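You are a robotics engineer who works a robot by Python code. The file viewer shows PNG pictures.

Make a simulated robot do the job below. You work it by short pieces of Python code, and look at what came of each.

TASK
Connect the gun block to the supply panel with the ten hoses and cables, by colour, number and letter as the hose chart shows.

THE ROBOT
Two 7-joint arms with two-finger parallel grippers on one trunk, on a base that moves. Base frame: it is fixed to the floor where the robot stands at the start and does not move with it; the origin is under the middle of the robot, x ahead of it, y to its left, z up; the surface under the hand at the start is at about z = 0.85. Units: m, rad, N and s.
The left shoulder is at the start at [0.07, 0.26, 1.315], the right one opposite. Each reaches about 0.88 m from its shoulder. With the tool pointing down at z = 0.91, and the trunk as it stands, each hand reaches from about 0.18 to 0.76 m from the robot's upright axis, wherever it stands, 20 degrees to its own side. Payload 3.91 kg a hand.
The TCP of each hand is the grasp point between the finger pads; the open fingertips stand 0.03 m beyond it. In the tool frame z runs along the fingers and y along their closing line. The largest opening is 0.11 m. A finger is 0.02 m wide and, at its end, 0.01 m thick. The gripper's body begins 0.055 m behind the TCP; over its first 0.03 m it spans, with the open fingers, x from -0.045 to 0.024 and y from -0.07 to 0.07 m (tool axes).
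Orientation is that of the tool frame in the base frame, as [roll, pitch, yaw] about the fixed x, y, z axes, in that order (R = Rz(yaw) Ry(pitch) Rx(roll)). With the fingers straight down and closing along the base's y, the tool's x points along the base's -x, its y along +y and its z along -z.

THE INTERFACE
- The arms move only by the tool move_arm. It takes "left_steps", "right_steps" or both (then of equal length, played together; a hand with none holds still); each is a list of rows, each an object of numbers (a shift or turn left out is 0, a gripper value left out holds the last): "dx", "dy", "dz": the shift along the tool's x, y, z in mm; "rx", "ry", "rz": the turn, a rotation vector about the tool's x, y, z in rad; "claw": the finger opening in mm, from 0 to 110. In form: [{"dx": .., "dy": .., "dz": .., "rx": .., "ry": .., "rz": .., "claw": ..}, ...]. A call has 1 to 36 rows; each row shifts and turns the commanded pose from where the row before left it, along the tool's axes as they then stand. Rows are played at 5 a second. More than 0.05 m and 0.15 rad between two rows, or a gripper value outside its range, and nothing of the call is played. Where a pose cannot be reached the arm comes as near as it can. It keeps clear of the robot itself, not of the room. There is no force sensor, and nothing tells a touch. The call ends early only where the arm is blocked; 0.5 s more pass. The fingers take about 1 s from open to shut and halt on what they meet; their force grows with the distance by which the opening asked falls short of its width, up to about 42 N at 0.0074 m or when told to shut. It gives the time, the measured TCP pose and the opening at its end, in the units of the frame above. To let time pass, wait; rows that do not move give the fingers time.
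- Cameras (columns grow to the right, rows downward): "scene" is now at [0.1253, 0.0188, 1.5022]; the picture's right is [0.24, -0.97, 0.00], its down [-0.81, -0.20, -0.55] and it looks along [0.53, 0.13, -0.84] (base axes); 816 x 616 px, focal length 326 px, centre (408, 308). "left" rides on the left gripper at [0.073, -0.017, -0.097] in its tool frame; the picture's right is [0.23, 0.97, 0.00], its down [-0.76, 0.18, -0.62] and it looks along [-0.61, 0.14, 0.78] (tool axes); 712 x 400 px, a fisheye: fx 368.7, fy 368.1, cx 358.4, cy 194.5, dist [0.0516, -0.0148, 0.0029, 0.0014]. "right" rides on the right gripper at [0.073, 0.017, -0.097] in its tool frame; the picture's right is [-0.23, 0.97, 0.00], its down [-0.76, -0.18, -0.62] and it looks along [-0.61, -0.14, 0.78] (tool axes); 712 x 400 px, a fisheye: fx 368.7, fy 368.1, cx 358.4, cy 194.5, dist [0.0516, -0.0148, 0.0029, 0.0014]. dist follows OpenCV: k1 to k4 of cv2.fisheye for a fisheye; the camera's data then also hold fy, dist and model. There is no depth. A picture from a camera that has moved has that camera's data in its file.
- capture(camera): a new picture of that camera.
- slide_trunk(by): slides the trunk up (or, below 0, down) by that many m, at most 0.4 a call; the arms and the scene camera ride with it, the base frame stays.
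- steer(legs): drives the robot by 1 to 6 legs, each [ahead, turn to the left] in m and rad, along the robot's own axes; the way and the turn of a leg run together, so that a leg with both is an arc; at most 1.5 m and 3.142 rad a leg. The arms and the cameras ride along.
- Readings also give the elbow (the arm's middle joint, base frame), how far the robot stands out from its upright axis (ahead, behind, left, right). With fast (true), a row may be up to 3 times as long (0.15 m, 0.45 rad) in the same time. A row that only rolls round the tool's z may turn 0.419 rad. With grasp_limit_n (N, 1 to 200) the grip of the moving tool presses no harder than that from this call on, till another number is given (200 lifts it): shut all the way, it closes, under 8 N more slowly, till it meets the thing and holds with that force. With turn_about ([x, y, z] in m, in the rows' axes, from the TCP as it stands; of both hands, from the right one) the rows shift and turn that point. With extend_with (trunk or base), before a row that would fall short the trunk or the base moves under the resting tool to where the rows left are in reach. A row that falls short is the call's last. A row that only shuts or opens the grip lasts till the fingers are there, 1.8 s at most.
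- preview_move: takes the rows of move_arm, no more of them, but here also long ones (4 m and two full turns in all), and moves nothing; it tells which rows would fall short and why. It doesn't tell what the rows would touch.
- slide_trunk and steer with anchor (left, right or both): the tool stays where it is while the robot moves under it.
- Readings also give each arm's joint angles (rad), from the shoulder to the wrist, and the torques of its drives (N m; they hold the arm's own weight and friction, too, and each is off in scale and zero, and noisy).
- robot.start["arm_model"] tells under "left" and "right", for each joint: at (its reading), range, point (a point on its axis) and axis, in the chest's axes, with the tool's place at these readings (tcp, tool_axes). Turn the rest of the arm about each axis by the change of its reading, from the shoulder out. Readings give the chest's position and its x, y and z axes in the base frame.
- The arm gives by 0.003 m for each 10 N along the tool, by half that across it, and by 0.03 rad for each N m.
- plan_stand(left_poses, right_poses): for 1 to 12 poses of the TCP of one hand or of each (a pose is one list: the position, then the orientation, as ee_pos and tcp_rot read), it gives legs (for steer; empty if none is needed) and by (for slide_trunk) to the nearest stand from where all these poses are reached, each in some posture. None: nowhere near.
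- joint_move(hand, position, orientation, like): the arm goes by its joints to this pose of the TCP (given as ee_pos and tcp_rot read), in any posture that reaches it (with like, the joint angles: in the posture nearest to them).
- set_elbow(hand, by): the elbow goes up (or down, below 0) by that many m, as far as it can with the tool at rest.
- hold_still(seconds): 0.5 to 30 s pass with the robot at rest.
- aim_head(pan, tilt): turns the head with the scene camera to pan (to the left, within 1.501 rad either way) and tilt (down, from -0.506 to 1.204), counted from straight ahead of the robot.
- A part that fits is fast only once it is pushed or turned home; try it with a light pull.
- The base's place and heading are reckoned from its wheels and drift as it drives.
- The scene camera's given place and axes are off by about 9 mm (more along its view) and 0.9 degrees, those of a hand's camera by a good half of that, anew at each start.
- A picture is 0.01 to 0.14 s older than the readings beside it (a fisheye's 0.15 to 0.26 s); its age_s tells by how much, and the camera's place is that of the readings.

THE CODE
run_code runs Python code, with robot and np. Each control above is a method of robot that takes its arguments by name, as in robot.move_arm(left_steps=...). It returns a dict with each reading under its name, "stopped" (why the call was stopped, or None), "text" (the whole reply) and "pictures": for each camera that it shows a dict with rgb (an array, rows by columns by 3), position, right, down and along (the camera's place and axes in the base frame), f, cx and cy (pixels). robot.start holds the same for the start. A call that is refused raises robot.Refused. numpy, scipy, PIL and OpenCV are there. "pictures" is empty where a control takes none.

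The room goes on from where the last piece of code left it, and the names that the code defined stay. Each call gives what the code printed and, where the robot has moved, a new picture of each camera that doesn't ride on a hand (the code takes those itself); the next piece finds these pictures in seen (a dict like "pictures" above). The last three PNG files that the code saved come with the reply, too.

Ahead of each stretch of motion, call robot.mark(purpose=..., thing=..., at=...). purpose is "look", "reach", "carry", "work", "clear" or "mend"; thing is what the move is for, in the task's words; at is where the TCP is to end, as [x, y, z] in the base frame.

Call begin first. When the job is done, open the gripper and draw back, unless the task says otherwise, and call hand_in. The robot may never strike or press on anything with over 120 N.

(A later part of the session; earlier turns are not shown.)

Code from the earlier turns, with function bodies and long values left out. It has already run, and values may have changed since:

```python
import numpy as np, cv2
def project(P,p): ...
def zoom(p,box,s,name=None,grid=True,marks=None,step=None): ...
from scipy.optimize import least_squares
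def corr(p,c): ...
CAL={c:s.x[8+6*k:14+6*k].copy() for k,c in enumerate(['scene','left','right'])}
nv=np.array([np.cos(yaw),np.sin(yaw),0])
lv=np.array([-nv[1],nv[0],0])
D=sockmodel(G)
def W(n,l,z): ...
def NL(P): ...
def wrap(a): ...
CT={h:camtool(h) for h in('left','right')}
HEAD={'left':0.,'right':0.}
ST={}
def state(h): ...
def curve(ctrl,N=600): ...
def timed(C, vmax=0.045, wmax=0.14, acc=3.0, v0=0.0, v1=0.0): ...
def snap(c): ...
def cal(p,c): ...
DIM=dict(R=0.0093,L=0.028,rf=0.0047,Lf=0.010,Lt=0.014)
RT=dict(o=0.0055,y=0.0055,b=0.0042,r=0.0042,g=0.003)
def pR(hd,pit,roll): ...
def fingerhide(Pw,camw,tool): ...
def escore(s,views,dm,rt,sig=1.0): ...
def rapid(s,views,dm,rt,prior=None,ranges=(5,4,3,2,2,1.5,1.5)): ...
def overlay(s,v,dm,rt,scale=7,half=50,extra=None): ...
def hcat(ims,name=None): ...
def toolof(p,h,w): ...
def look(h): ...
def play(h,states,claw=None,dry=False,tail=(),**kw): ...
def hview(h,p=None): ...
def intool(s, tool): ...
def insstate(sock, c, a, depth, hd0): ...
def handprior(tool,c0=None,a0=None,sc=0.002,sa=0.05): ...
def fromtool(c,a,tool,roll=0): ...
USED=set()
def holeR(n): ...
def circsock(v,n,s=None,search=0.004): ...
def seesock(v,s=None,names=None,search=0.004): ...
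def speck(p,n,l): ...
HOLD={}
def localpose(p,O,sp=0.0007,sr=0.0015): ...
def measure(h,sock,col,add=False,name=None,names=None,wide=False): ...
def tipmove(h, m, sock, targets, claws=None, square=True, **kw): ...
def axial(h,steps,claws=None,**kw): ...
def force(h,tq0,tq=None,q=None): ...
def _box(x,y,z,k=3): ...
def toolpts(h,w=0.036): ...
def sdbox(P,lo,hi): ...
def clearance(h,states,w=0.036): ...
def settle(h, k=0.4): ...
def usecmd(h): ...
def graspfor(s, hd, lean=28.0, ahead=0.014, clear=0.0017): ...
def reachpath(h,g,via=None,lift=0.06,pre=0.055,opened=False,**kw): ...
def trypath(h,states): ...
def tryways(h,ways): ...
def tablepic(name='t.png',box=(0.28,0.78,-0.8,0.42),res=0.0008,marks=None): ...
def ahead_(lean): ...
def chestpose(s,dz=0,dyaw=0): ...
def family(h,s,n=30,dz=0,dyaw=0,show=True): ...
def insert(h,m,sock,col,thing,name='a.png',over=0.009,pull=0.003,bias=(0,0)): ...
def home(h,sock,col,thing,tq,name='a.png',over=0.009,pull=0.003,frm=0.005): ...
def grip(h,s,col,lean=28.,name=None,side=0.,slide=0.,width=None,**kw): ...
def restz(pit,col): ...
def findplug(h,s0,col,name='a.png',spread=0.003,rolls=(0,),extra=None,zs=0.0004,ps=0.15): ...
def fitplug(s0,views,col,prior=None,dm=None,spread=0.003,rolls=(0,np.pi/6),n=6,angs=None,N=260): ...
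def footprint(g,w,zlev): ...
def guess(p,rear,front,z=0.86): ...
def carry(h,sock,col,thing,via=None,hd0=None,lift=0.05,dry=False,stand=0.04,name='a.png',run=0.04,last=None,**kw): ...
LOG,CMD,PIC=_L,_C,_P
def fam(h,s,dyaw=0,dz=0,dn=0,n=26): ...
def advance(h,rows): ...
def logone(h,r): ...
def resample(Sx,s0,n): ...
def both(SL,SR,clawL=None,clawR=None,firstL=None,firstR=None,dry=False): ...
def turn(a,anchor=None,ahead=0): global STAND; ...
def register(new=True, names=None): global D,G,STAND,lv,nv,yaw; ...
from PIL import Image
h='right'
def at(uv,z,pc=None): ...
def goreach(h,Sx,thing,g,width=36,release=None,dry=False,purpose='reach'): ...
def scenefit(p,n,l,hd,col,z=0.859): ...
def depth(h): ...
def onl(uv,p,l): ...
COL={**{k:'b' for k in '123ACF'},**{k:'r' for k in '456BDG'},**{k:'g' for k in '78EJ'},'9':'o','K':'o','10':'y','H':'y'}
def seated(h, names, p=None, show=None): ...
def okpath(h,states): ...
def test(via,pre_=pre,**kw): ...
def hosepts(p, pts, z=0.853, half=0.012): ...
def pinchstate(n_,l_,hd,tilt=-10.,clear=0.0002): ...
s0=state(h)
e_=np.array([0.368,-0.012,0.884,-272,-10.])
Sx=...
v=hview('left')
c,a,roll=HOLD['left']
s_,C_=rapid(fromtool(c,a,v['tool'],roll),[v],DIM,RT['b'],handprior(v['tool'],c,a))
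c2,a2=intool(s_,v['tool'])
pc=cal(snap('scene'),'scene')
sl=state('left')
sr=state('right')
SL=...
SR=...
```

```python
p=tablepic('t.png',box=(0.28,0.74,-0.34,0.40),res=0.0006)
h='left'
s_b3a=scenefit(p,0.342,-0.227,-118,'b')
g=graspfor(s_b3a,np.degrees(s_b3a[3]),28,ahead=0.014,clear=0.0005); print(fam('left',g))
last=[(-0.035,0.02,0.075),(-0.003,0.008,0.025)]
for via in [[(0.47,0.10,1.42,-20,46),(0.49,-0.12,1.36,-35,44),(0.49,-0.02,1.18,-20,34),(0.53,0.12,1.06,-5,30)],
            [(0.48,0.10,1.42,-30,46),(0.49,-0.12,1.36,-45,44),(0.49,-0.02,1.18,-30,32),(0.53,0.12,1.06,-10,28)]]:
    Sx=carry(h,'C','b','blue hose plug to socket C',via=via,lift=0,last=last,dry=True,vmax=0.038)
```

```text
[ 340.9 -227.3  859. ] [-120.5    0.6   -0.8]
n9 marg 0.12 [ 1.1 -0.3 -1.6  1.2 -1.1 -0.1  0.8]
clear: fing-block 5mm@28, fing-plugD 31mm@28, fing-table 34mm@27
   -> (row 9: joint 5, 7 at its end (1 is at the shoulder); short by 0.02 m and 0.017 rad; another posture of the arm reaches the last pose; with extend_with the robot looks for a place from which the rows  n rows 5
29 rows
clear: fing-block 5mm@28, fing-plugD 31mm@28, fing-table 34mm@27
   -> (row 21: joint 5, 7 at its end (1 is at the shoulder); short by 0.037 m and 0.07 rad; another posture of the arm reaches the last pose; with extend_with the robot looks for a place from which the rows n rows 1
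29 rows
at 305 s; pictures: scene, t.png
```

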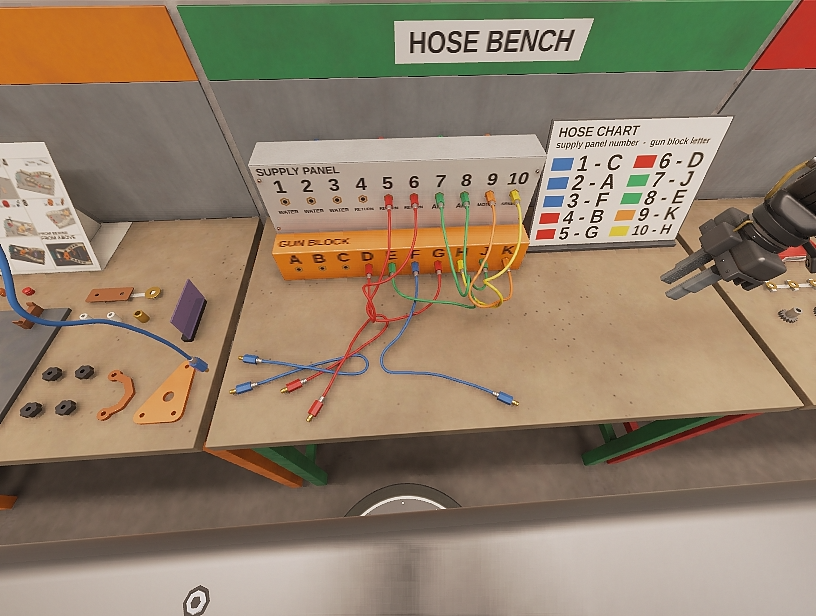

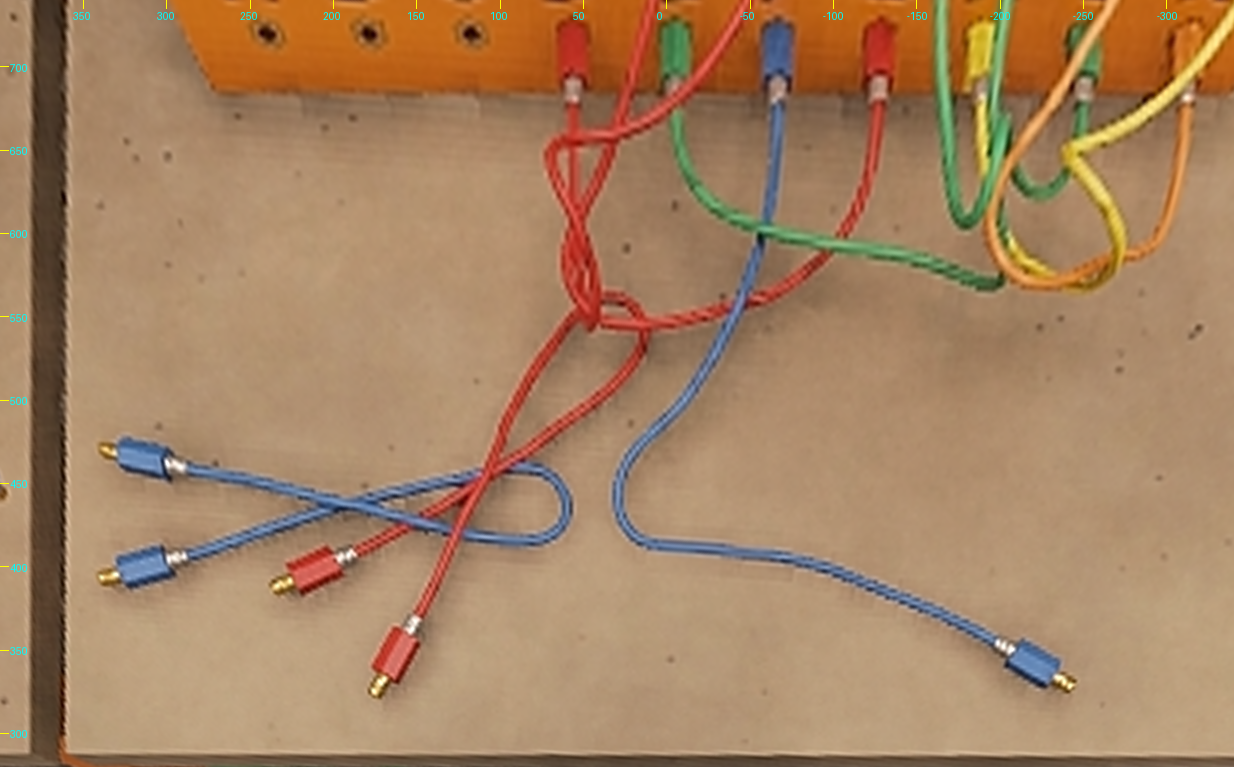

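```python
c,a,roll=HOLD[h]; usecmd(h); s0=state(h); tg=insstate(D['C'],c,a,0.04,0); pre=[tg+np.r_[x,0,0] for x in last]
end=[insstate(D['C'],c,a,0.02,0),insstate(D['C'],c,a,-0.009,0)]
for h1,t1_,h2,t2_,h3,t3_,h4,t4_ in [(-35,46,-55,42,-45,32,-22,28),(-35,44,-55,40,-40,30,-25,26),(-40,44,-65,40,-50,30,-25,28),(-30,44,-50,40,-40,34,-20,32)]:
    via=[(0.47,0.12,1.44,h1,t1_),(0.495,-0.17,1.38,h2,t2_),(0.48,-0.06,1.18,h3,t3_),(0.54,0.12,1.05,h4,t4_)]
    Sx=timed(curve([s0]+[np.array(x,float) for x in via]+pre+[tg]),vmax=0.038,wmax=0.145); r=okpath(h,list(Sx)+end); print(len(Sx),r)
    if not r[0]: print('   ',(list(Sx)+end)[int(r[1].split()[1].strip(':'))-1].round(2))
print(Sx.round(2))
```

```text
31 (True, '')
32 (True, '')
32 (True, '')
31 (True, '')
[[  0.47   0.34   1.45  -8.94  45.95]
 [  0.47   0.32   1.45 -11.03  45.75]
 [  0.47   0.28   1.45 -14.25  45.43]
 [  0.47   0.25   1.44 -17.73  45.08]
 [  0.47   0.21   1.44 -21.14  44.7 ]
 [  0.47   0.17   1.44 -24.47  44.32]
 [  0.47   0.13   1.43 -27.71  43.92]
 [  0.47   0.1    1.43 -30.84  43.5 ]
 [  0.48   0.06   1.42 -33.85  43.06]
 [  0.48   0.02   1.42 -36.72  42.6 ]
 [  0.48  -0.02   1.41 -39.41  42.12]
 [  0.48  -0.05   1.4  -41.93  41.57]
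 [  0.49  -0.09   1.39 -44.27  40.86]
 [  0.49  -0.12   1.37 -46.12  39.87]
 [  0.49  -0.13   1.33 -46.63  38.61]
 [  0.49  -0.12   1.29 -45.65  37.43]
 [  0.49  -0.1    1.26 -43.98  36.44]
 [  0.49  -0.08   1.23 -41.98  35.55]
 [  0.49  -0.06   1.2  -39.68  34.76]
 [  0.49  -0.04   1.17 -37.07  34.09]
 [  0.5   -0.01   1.15 -34.19  33.54]
 [  0.51   0.02   1.12 -31.07  33.11]
 [  0.52   0.05   1.1  -27.69  32.76]
 [  0.53   0.08   1.08 -23.77  32.3 ]
 [  0.54   0.1    1.05 -18.94  31.64]
 [  0.56   0.12   1.03 -12.17  30.57]
 [  0.58   0.13   1.    -4.19  29.13]
 [  0.6    0.13   0.97  -0.08  28.38]
 [  0.61   0.12   0.94  -0.04  28.38]
 [  0.62   0.11   0.92  -0.04  28.38]
 [  0.62   0.11   0.91  -0.04  28.38]]
at 305 s; pictures: scene
```

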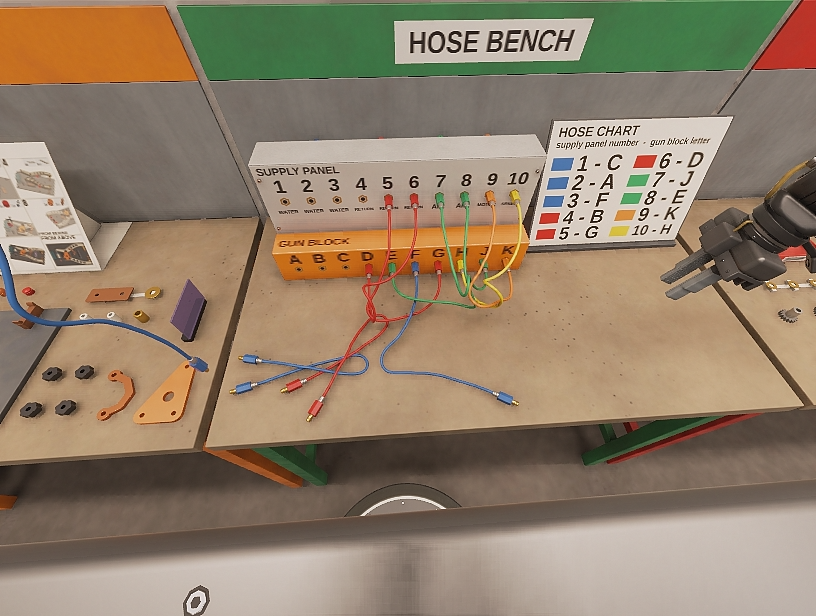

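```python
via=[(0.48,0.10,1.44,-32,44),(0.535,-0.235,1.38,-52,40),(0.49,-0.08,1.17,-42,34),(0.54,0.12,1.05,-20,32)]
m=carry(h,'C','b','blue hose plug to socket C',via=via,lift=0,last=last,vmax=0.04)
```

```text
clear: fing-block 5mm@31, fing-plugD 31mm@31, fing-table 34mm@30
   -> every row is in reach
left 32 rows t 312.5 stopped None at [619.5 110.9 914.8] [ 0.1 28.3] err [-1.4 -1.3  0.5] grip 0.0156 q [ 1.44  0.23 -1.96  1.45 -0.96 -0.54  2.75] chest z 1.3175 
    read-cmd [-0.2 -1.3  0. ] cam-cmd [-1.4 -1.3  0.5] rot [-1.9  0.9 -1.9]
sockets off l,z: A(-0.8,-1.0|r4.71 n43 c0.25)
in hand [-0.7 -0.3 25.3] lean 28.2 side -0.0 | tip-socket [-27.1  -0.7   1.4] plug yaw,pitch,roll [ 0.1  0.2 25.7] | pic corr [ 0.4  0.8 -0.3 -0.8  0.6  0.3]
at 312 s; pictures: scene, a.png
```

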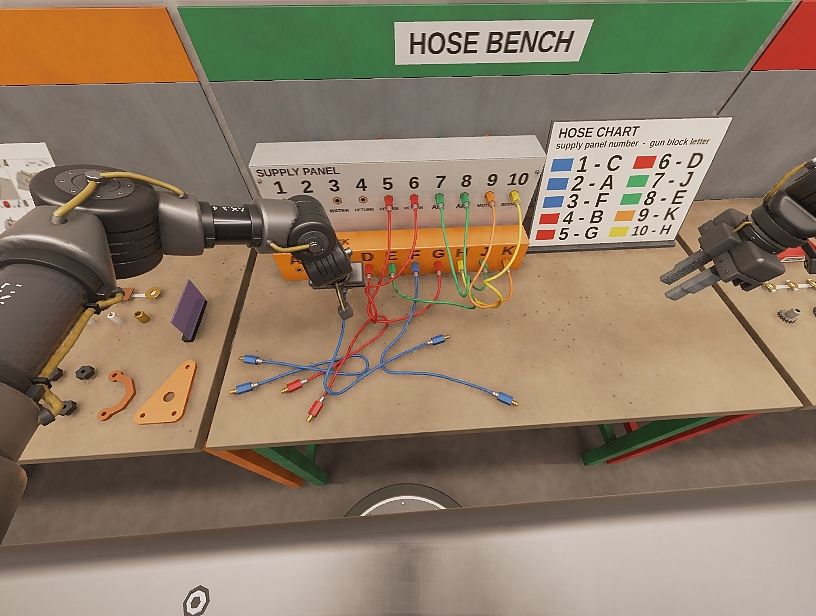

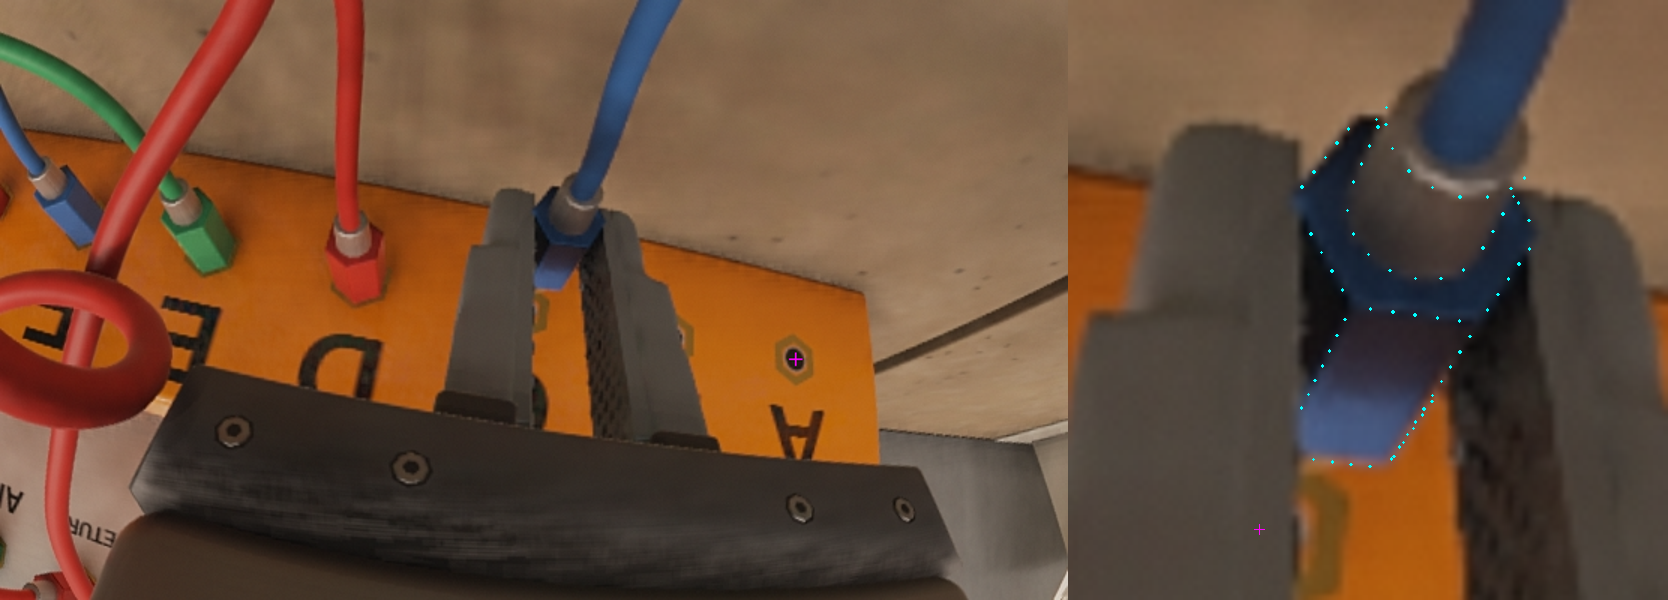

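```python
o=seated(h,['D','E','F'],show='a.png')
print(m['e']*1e3, CT['left']['position'], CAL['left']*1e3, CAL['right']*1e3)
```

```text
D off [-2.5 -0.9 -0.6] roll 1 score 3.4
E off [-3.9  0.5  0.4] roll 1 score 4.3
F off [-3.1  0.7 -0.1] roll 0 score 4.3
[-27.061   -0.7214   1.4168] [ 0.073 -0.017 -0.097] [-5.1439 -3.7689 -4.2054 -0.2249 -0.6408 -7.5607] [-0.79    0.2431  5.3169 -0.0142 -5.2324  2.2962]
at 312 s; pictures: a.png
```

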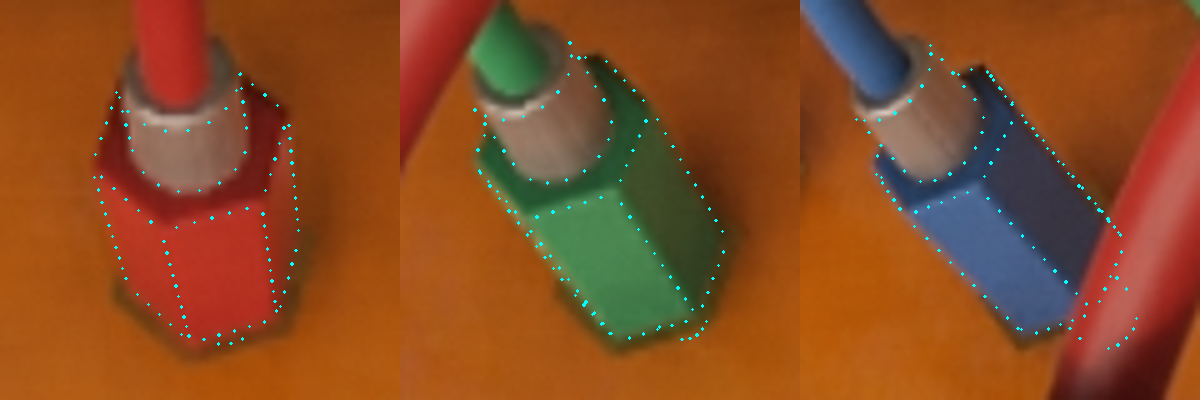

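```python
src='''
ROLLS={}
def seatedmarks(v,maxn=4):
    out=[]; cam=v['p']['position']
    for n in sorted(USED,key=lambda n:np.linalg.norm(D[n]-cam)):
        P=D[n]-0.014*nv; uv=project(P,v['p'])[0]
        if not(30<uv[0]<682 and 25<uv[1]<375) or np.linalg.norm(P-cam)>0.25: continue
        if fingerhide(np.array([P+nv*x+lv*y for x in(-.012,.012) for y in(-.006,.006)]),cam,v.get('tool')).any(): continue
        q=NL(P); best=None
        for roll in np.arange(6)*np.pi/18:
            for dz in (-0.0015,0.0015):
                s,C=rapid(np.r_[q+[0,0,dz],0,0,roll],[v],DIM,RT[COL[n]],lambda s:[s[3]/0.005,s[4]/0.005,(s[0]-q[0])/0.001]); sc=escore(s,[v],DIM,RT[COL[n]],0.8)
                if best is None or sc>best[0]: best=(sc,s)
        off=best[1][:3]-q
        if best[0]>2.7 and np.abs(off).max()<0.005: out.append((n,P,project(W(*best[1][:3]),v['p'])[0],off,best[0]))
        if len(out)>=maxn: break
    print('seated:',' '.join('%s%s %.1f'%(o[0],(o[3]*1e3).round(1),o[4]) for o in out)); return out
def measure(h,sock,col,add=False,name=None,names=None,wide=False):
    p=PIC[h]; w=ST[h+'_grip_width']+(0.001 if h=='right' else 0.002); v=dict(p=cal(p,h),tool=toolof(p,h,w)); c0,a0,roll=HOLD[h]
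    pr=handprior(v['tool'],c0,a0)
    if wide: sc,s,C=fitplug(fromtool(c0,a0,v['tool'],roll),[v],col,pr,rolls=(0,0.26,0.52,0.78),spread=0.001,n=3)
    else: s,C=rapid(fromtool(c0,a0,v['tool'],roll),[v],DIM,RT[col],pr)
    c,a=intool(s,v['tool']); O=seesock(v,s,names); M=[x for x in seatedmarks(v) if x[0]!=sock]
    P3=np.array([D[n] for n in O]+[x[1] for x in M]); U2=np.array([O[n] for n in O]+[x[2] for x in M]); sg=np.array([0.25]*len(O)+[0.6]*len(M))
    d=np.zeros(6)
    if len(P3): d=least_squares(lambda d:np.r_[((project(P3,corr(v['p'],d))-U2)/sg[:,None]).ravel(),d[:3]/0.001,d[3:]/0.002],d,x_scale=1e-3,loss='soft_l1',f_scale=2).x
    p2=corr(v['p'],d); tool2=toolof(corr(p,d),h,w)
    s2=fromtool(c,a,tool2,s[5]); ax=pR(*s2[3:6])[:,0]; tip=W(*s2[:3])+ax*(DIM['L']/2+DIM['Lt']); e=NL(tip-D[sock])
    print('in hand',(c*1e3).round(1),'lean %.1f side %.1f'%(np.degrees(np.arctan2(a[2],-a[0])),np.degrees(a[1])),'sc %.1f'%escore(s,[v],DIM,RT[col],0.8),'| tip-socket',(e*1e3).round(1),'plug yaw,pitch,roll',np.degrees(s2[3:6]).round(1),'| pic corr',(d*1e3).round(1))
    if name:
        hcat([zoom(p,(0,0,712,400),1,grid=False,marks=list(U2)).resize((1068,600),Image.BICUBIC),overlay(s,v,DIM,RT[col],5,60,extra=project(D[sock],p2))],name)
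    return dict(e=e,s=s2,c=c,a=a,tool=tool2,O=O,tip=tip)
'''
open('lib22.py','w').write(src); exec(src)
tq=m['tq']; m=measure(h,'C','b',name='a.png',wide=True); m['tq']=tq; HOLD[h]=(m['c'],m['a'],m['s'][5])
```

```text
sockets off l,z: A(-0.8,-1.0|r4.71 n43 c0.25)
seated: D[-0.7 -1.3 -1.5] 3.4 E[-1.  -1.1 -0.9] 4.3 F[-0.9 -1.1 -1. ] 4.3
in hand [-0.5 -0.3 25.3] lean 28.5 side 0.0 sc 4.3 | tip-socket [-26.4  -0.2   1.2] plug yaw,pitch,roll [ 0.2 -0.2 25.4] | pic corr [ 0.7  1.2  0.4 -0.5  0.7 -1.2]
at 312 s; pictures: a.png
```

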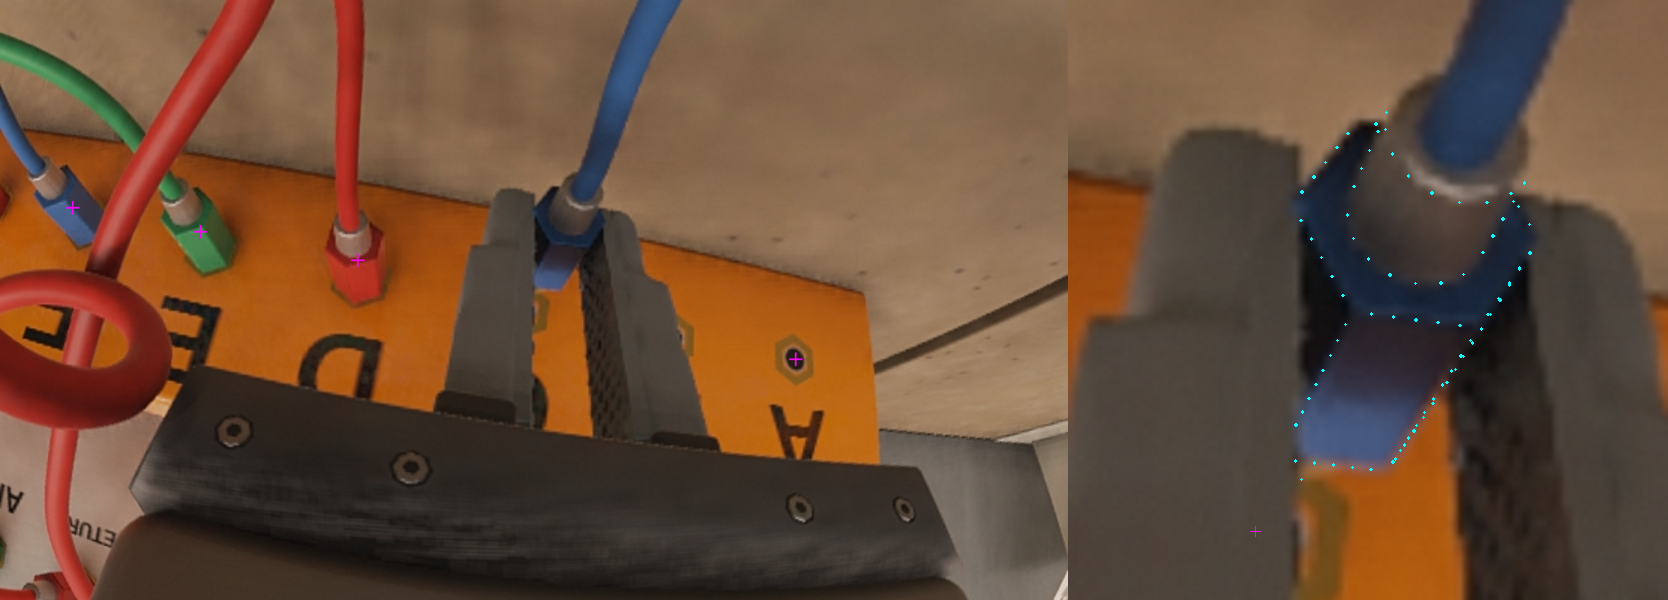

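```python
ok,m3=insert(h,m,'C','b','the blue plug',bias=(0.0,0.0002))
```

```text
t 314.0 stopped None read-cmd [ 0.9 -1.2  1.2] cam-cmd [-2.1 -1.1  0.3] rot [-2.8  0.5 -4. ] tq [30.51, 0.67, 6.06, -1.35, 0.27, -1.15, -0.23]
sockets off l,z: A(-0.9,-1.7|r4.79 n46 c0.26) B(-1.1,-1.6|r4.81 n34 c0.25)
seated: D[-1.1 -1.4 -1.4] 3.2 E[-1.3 -1.3 -1.2] 4.2
in hand [-0.3 -0.3 25.1] lean 28.7 side 0.1 sc 3.9 | tip-socket [3.7 0.  0.5] plug yaw,pitch,roll [ 0.2 -0.2 25.1] | pic corr [ 0.9  1.6  0.4 -0.8  1.2 -0.6]
  entered: force [ 4.3 -0.5 -0.7]
t 315.7 stopped None read-cmd [-8.4 -0.8  1.2] cam-cmd [-8.8 -0.8  1.8] rot [ 0.4 11.  -2.4] tq [38.84, 1.81, 7.45, -4.31, 1.86, -4.54, -0.21] grip 0.0155
sockets off l,z: A(-2.1,-0.1|r4.77 n47 c0.27) B(-1.7,-0.1|r4.77 n48 c0.27)
seated: D[-0.8 -1.2  0. ] 3.3 E[-0.4 -1.1  0.1] 4.1
in hand [-0.5 -0.3 25.2] lean 28.2 side -0.0 sc 3.7 | tip-socket [13.9  0.   0.8] plug yaw,pitch,roll [ 0.  -0.3 25.5] | pic corr [ 1.2  0.4 -0.3 -0.3  1.9 -0.4]
  pressed: force [17.9  1.4  5.2]
t 316.6 stopped None read-cmd [4.9 0.2 1.6] cam-cmd [3.4 0.6 1.7] rot [-0.7 -8.5 -2.1] tq [25.17, 0.69, 4.35, 0.76, -0.96, 0.79, -0.13] grip 0.0155
sockets off l,z: A(-0.5,0.5|r4.72 n47 c0.26) B(-0.1,0.4|r4.80 n47 c0.26)
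seated: D[-1.2  0.3  0.2] 3.2 E[-1.3  0.5  0.3] 4.1
in hand [-0.4 -0.4 25. ] lean 28.2 side -0.1 sc 3.7 | tip-socket [13.5 -0.1  1.1] plug yaw,pitch,roll [-0.1  0.8 25. ] | pic corr [-0.1  0.   0.   0.3  1.6 -2.9]
  pulled: force [-4.3 -0.3 -4.4]
HOLDS
at 317 s; pictures: scene, a.png
```

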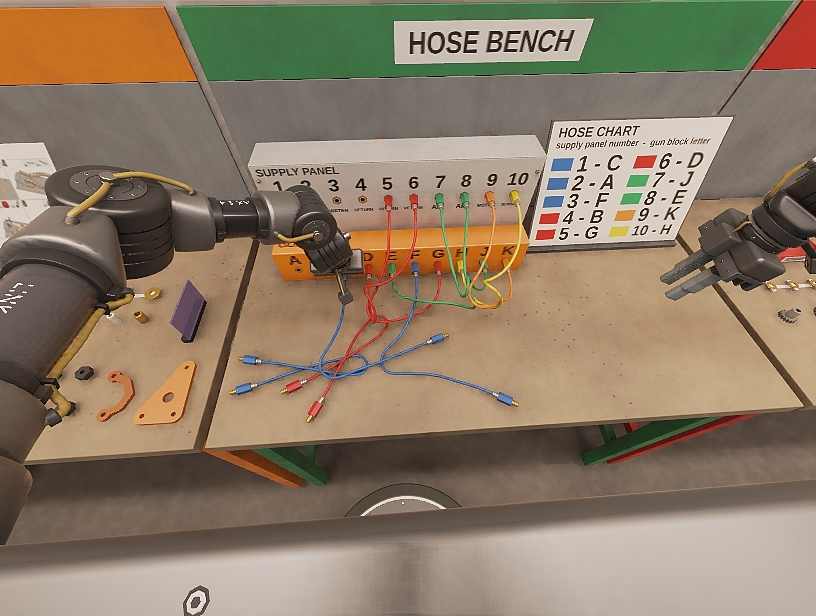

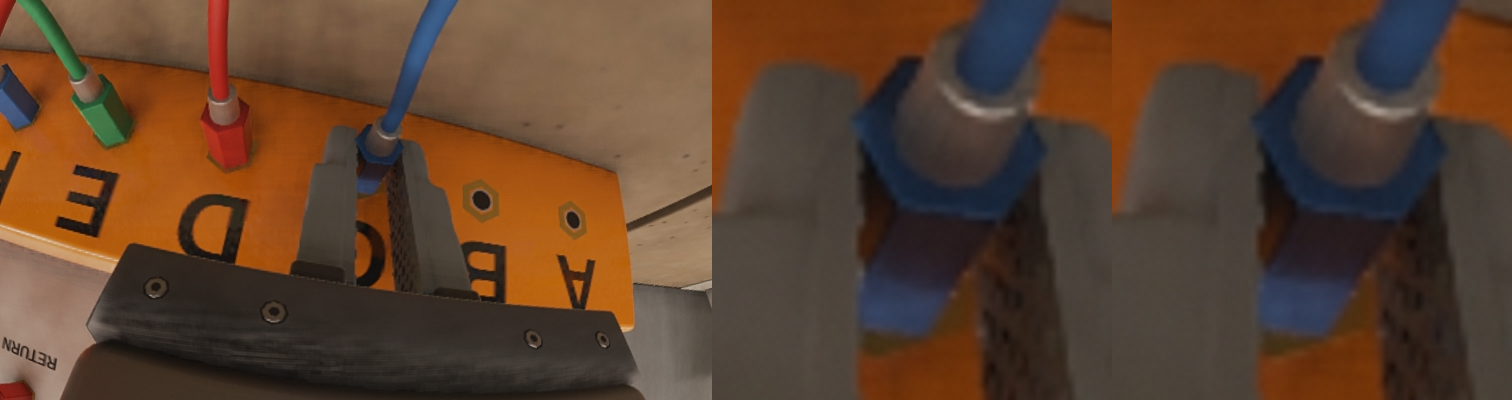

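```python
p=tablepic('t.png',box=(0.28,0.70,-0.28,0.38),res=0.00045)
zoom(p,(220,290,460,430),6,'a.png',grid=False)
```

```text
at 317 s; pictures: t.png, a.png
```

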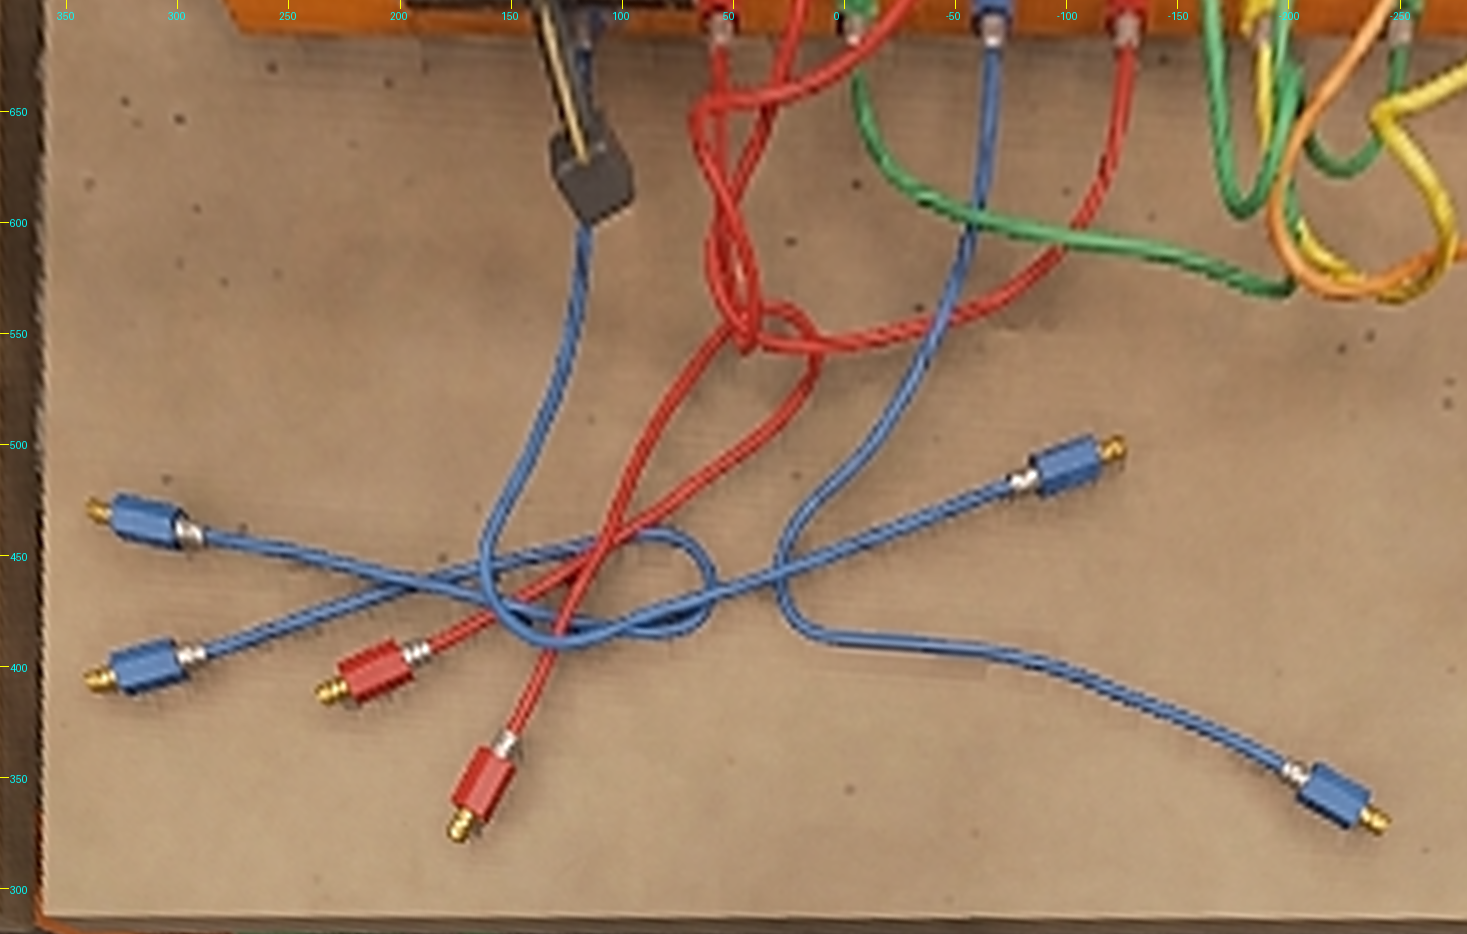

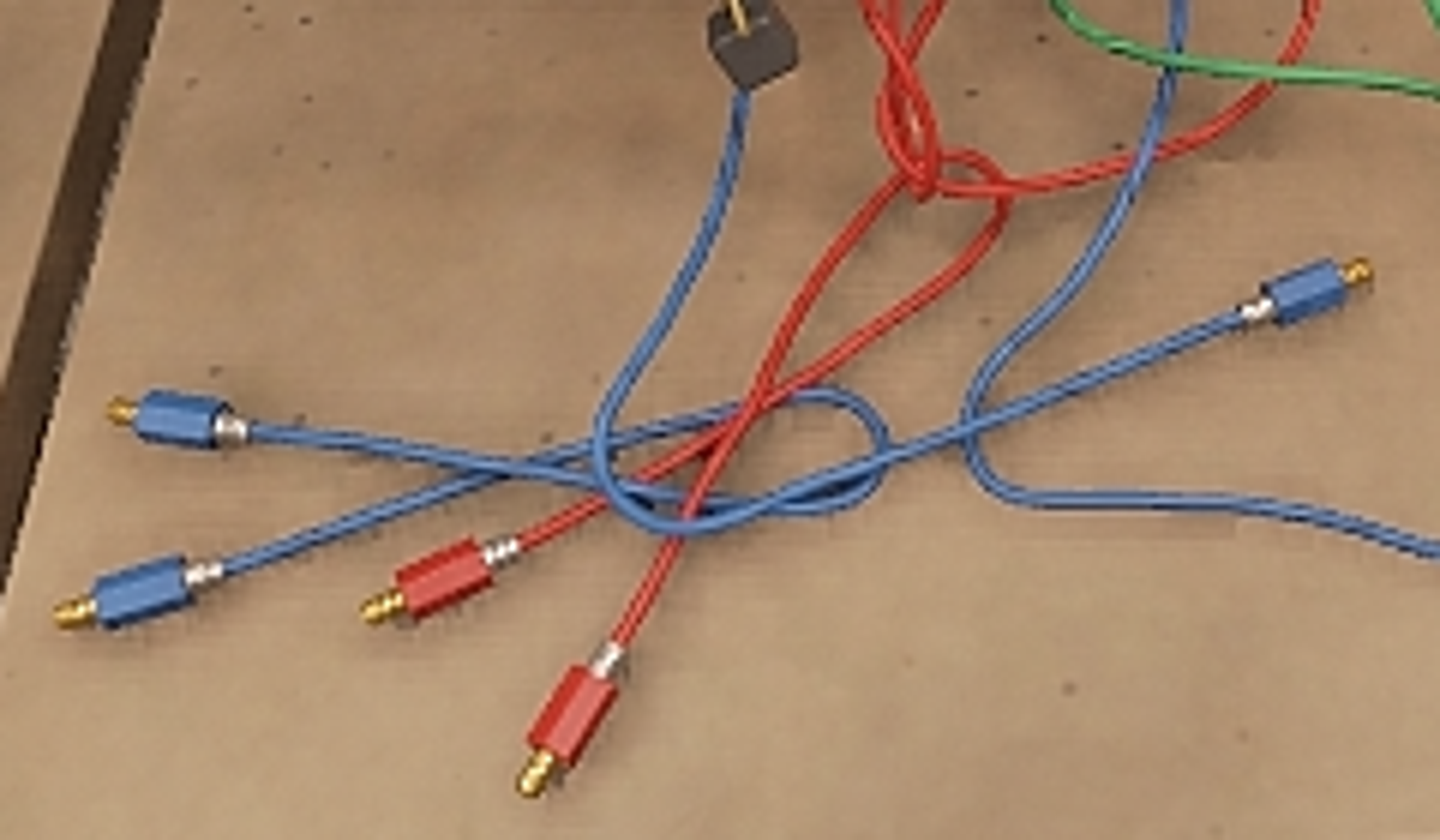

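```python
s_r1b=scenefit(p,0.348,0.163,152,'r'); s_r1b[4]=0
hd=np.degrees(s_r1b[3])-360
g=graspfor(s_r1b,hd,28,ahead=ahead_(28),clear=0.0005)
via=[(0.55,0.15,1.06,-35,24),(0.45,0.19,1.08,-120,15),(0.39,0.16,1.02,-185,22)]
Sx=reachpath(h,g,via=via,lift=0.07,pre=0.055,wmax=0.17)
r=okpath(h,list(Sx)+[g]); print(len(Sx),r)
if r[0] and goreach(h,Sx,'red hose plug (for socket B)',g,width=28,release=28):
    s=findplug(h,s_r1b,'r',rolls=(0,0.5)); s[5]=wrap(s[5]*6)/6
```

```text
[346.3 162.4 859. ] [151.6  -1.6   1.1]
27 (True, '')
clear: fing-table 1mm@27, fing-plugC 5mm@0, fing-block 12mm@0
28 rows t 323.0 stopped None read-cmd [1.  0.8 0.5] cam-cmd [0.7 0.  1.1] rot [-3.1 -2.9 -1.1] q [ 1.64  0.08 -2.26  1.74 -1.1   0.4  -0.48] chest z 1.3174
plug [346.9 162.1 859.2] [151.4  -1.1   5.2] score 4.8 moved [ 0.6 -0.3  0.2] dz 0.8
at 323 s; pictures: scene, a.png
```

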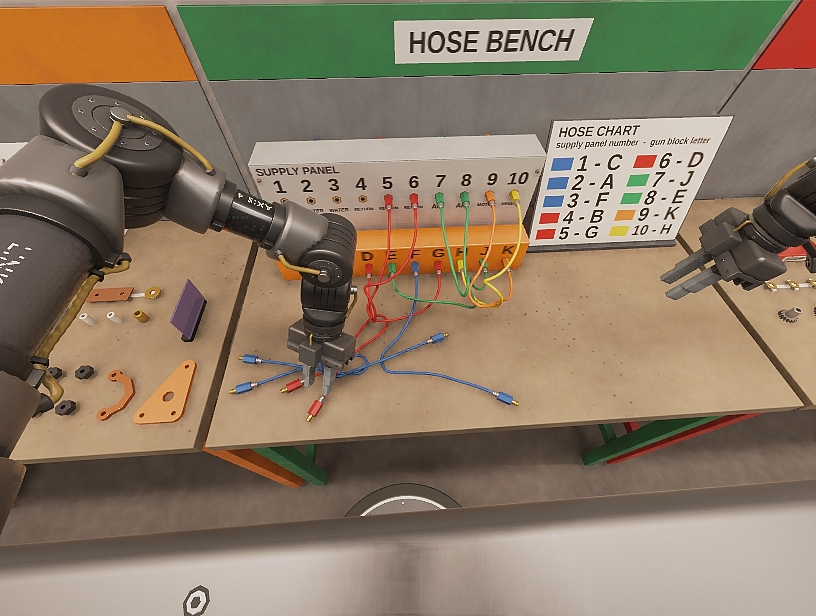

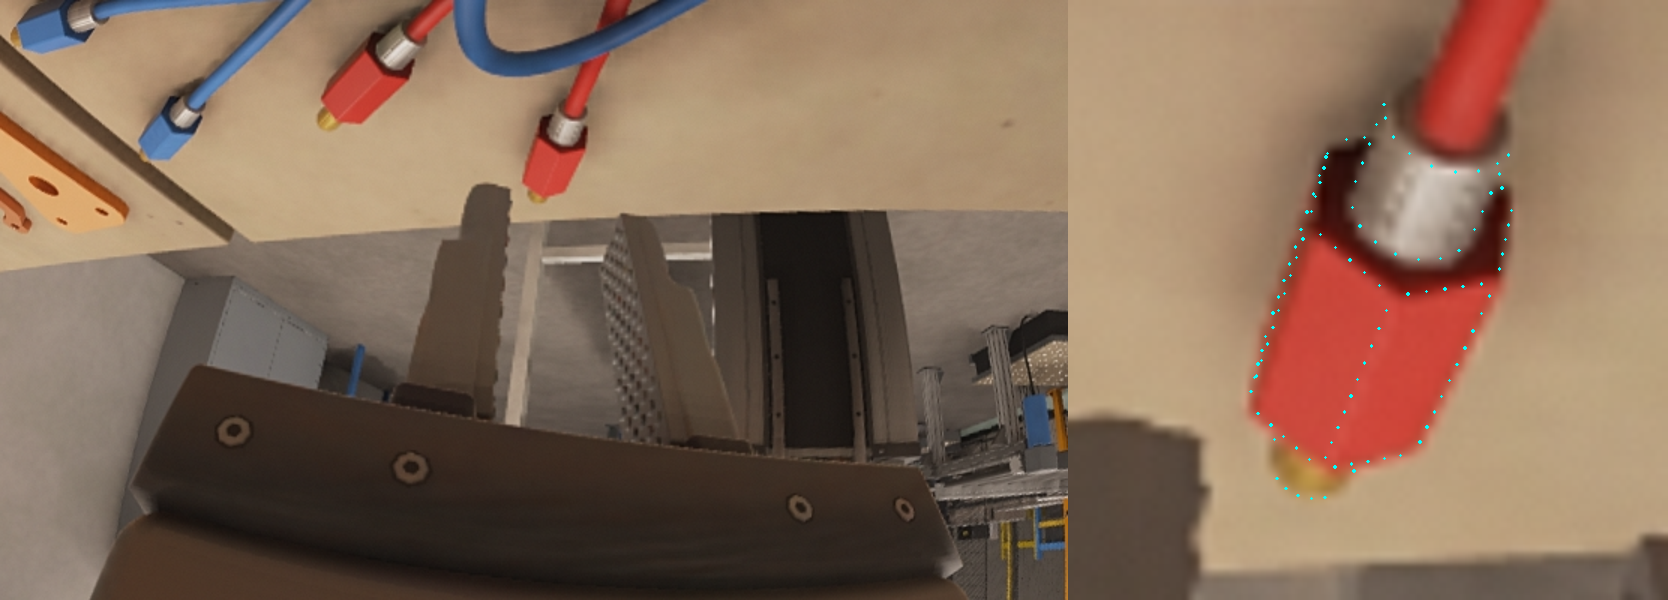

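```python
ok=grip(h,s,'r',lean=28,name='a.png',direct=True); print(ok)
last=[(-0.035,0.01,0.075),(-0.003,0.004,0.025)]
via=[(0.40,0.23,0.96,-195,26),(0.48,0.25,1.08,-125,18),(0.54,0.21,1.08,-45,22)]
Sx=carry(h,'B','r','red hose plug to socket B',via=via,lift=0.04,last=last,dry=True,wmax=0.16)
```

```text
left 10 rows t 325.4 stopped None at [358.5 153.3 882.1] [-208.7   26.8] err [-0.4 -2.3 -0.2] grip 0.0177 q [ 1.5   0.12 -2.23  1.75 -1.13  0.24 -0.48] chest z 1.3159 
    read-cmd [ 0.3 -1.3  1. ] cam-cmd [-0.1 -2.5  0.6] rot [-0.2  0.3  1.1]
in hand [-1.5 -0.2 27.7] lean 27.9 roll 0.1 planned [-1.6  0.  26.8] score 4.0 depth 8.4
True
clear: fing-block 6mm@28, fing-table 28mm@0, fing-plugC 31mm@28
   -> every row is in reach
29 rows
at 326 s; pictures: scene, a.png
```

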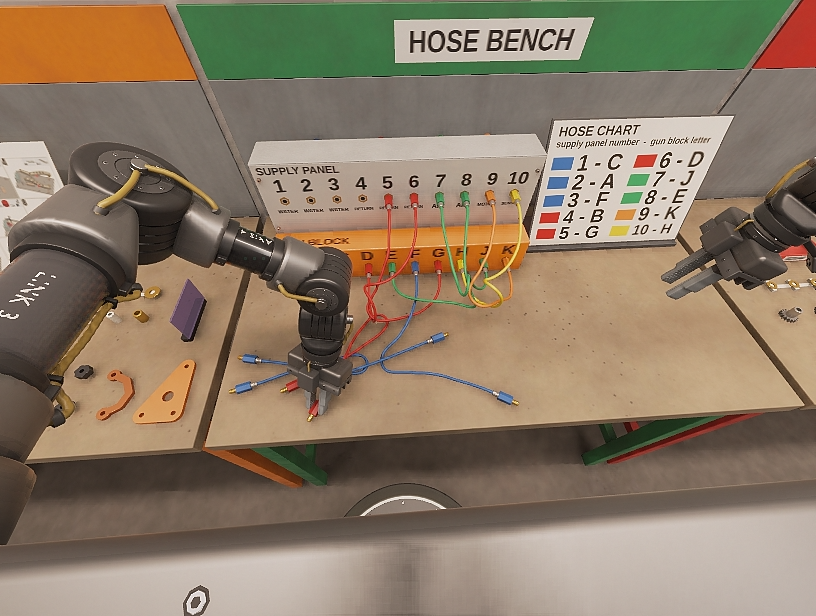

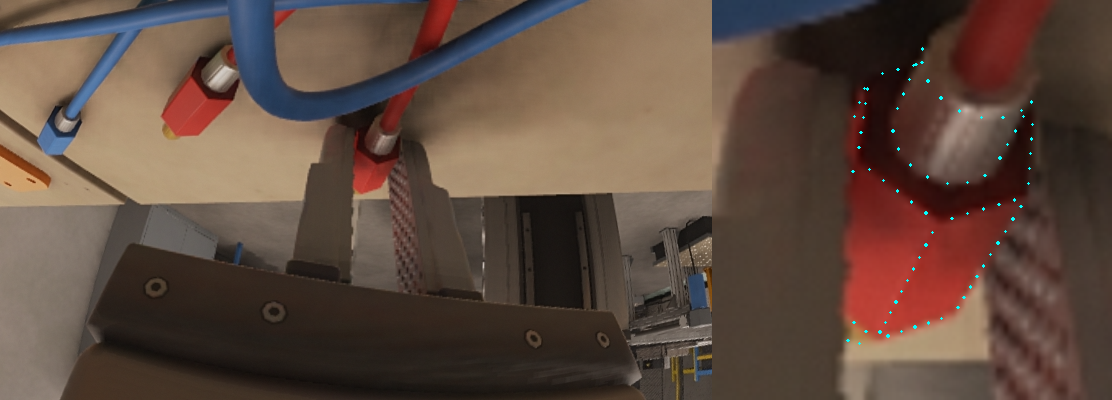

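```python
via=[(0.39,0.24,0.95,-200,26),(0.48,0.255,1.07,-125,18),(0.54,0.21,1.07,-45,22)]
m=carry(h,'B','r','red hose plug to socket B',via=via,lift=0.035,last=last,wmax=0.16,vmax=0.033)
```

```text
clear: fing-block 6mm@29, fing-table 24mm@0, fing-plugC 31mm@29
   -> every row is in reach
left 30 rows t 332.0 stopped None at [620.  168.2 915.9] [-0.4 27.9] err [ 0.2 -2.1 -0.3] grip 0.0177 q [ 1.42  0.39 -1.9   1.53 -0.94 -0.56  2.62] chest z 1.3168 
    read-cmd [ 0.1 -2.2  0.3] cam-cmd [ 0.2 -2.1 -0.3] rot [ 4.4  0.5 -1.3]
sockets off l,z: B?(-0.5,-1.8|r4.58 n15 c0.20)
seated: C[-1.5 -0.3 -1.2] 4.6 D[-0.4 -0.8 -2.1] 3.5 E[-0.5 -0.5 -1.7] 4.2
in hand [-1.  -0.2 27.3] lean 28.3 side -0.1 sc 3.7 | tip-socket [-24.9  -2.    1.2] plug yaw,pitch,roll [-0.5 -0.4 -0.6] | pic corr [ 0.2  1.7 -0.1 -0.9 -0.1 -0.6]
at 332 s; pictures: scene, a.png
```

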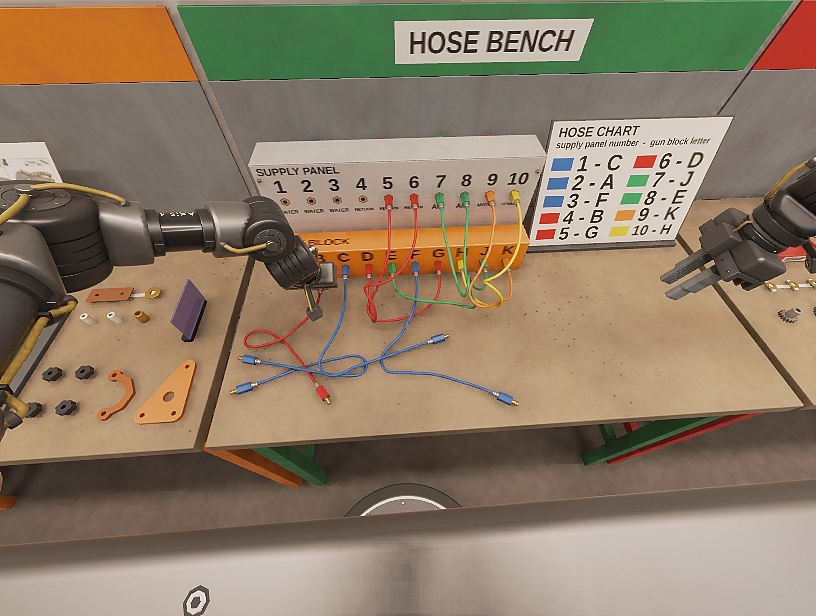

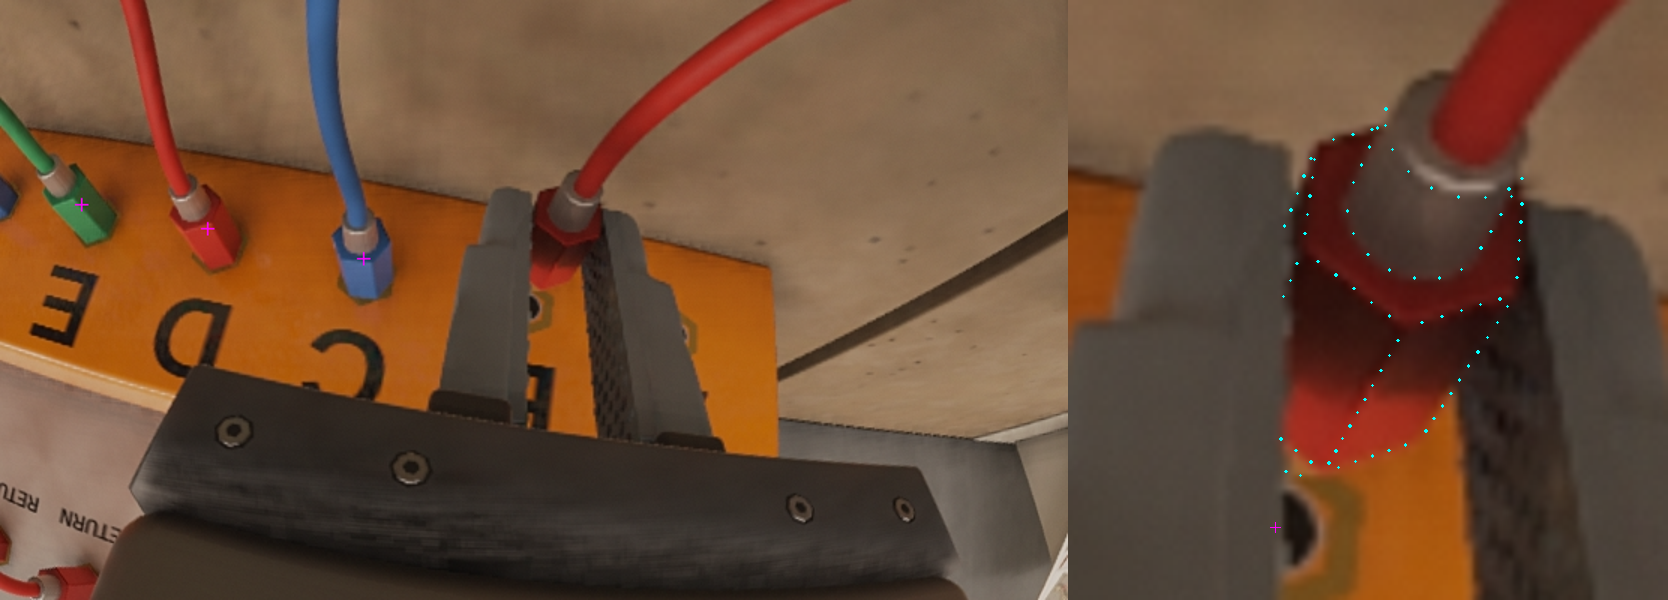

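```python
ok,m3=insert(h,m,'B','r','the red plug',bias=(0.0,0.0002))
```

```text
t 333.7 stopped None read-cmd [ 0.7 -1.7 -0.4] cam-cmd [-0.6 -0.8  0.5] rot [ 4.5 -0.1  0.9] tq [29.27, 1.26, 6.01, -0.83, -0.02, -1.17, -0.17]
sockets off l,z: A(-0.7,-0.1|r4.71 n27 c0.24)
seated: C[-1.1  0.3  0.3] 4.5 D[-0.3  0.2 -0.6] 3.6
in hand [-0.9 -0.2 27.3] lean 28.4 side -0.1 sc 3.6 | tip-socket [ 2.9  0.2 -0.1] plug yaw,pitch,roll [ 0.  -0.1 -0.6] | pic corr [ 0.2  0.3 -0.8  0.1  0.5 -1.8]
  entered: force [ 3.   1.3 -0.4]
t 335.0 stopped None read-cmd [-7.  -1.8  2. ] cam-cmd [-7.1 -1.1  0.9] rot [ 6.8 11.1  2.9] tq [36.58, 3.15, 7.33, -3.72, 1.41, -4.04, -0.15] grip 0.0177
sockets off l,z: A(-1.1,-0.2|r4.82 n47 c0.25)
seated: C[-1.3 -0.   0.3] 4.3 D[-0.7 -0.2 -0.7] 3.4
in hand [-0.8 -0.1 27. ] lean 28.2 side -0.0 sc 3.4 | tip-socket [14.2  0.2  0.2] plug yaw,pitch,roll [-0.1 -0.5  0.5] | pic corr [ 0.5  0.5 -0.6 -0.   1.1 -2.3]
  pressed: force [15.   4.4  3.7]
t 335.8 stopped None read-cmd [ 5.9 -2.   0.2] cam-cmd [ 4.4 -0.  -0.4] rot [ 6.8 -8.   0.1] tq [25.13, 2.05, 3.93, 0.2, -1.38, 0.59, -0.16] grip 0.0177
sockets off l,z: A(0.6,-1.6|r4.79 n45 c0.25)
seated: C[-1.8  0.9 -0.9] 4.2 D[-1.2  0.5 -1.8] 3.4
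in hand [-0.6 -0.2 26.7] lean 28.2 side 0.1 sc 3.3 | tip-socket [13.7  0.3  0.7] plug yaw,pitch,roll [0.1 0.6 0.3] | pic corr [-0.7  1.4 -0.2 -0.4  0.2 -2.4]
  pulled: force [-5.2  1.6 -3.2]
HOLDS
at 336 s; pictures: scene, a.png
```

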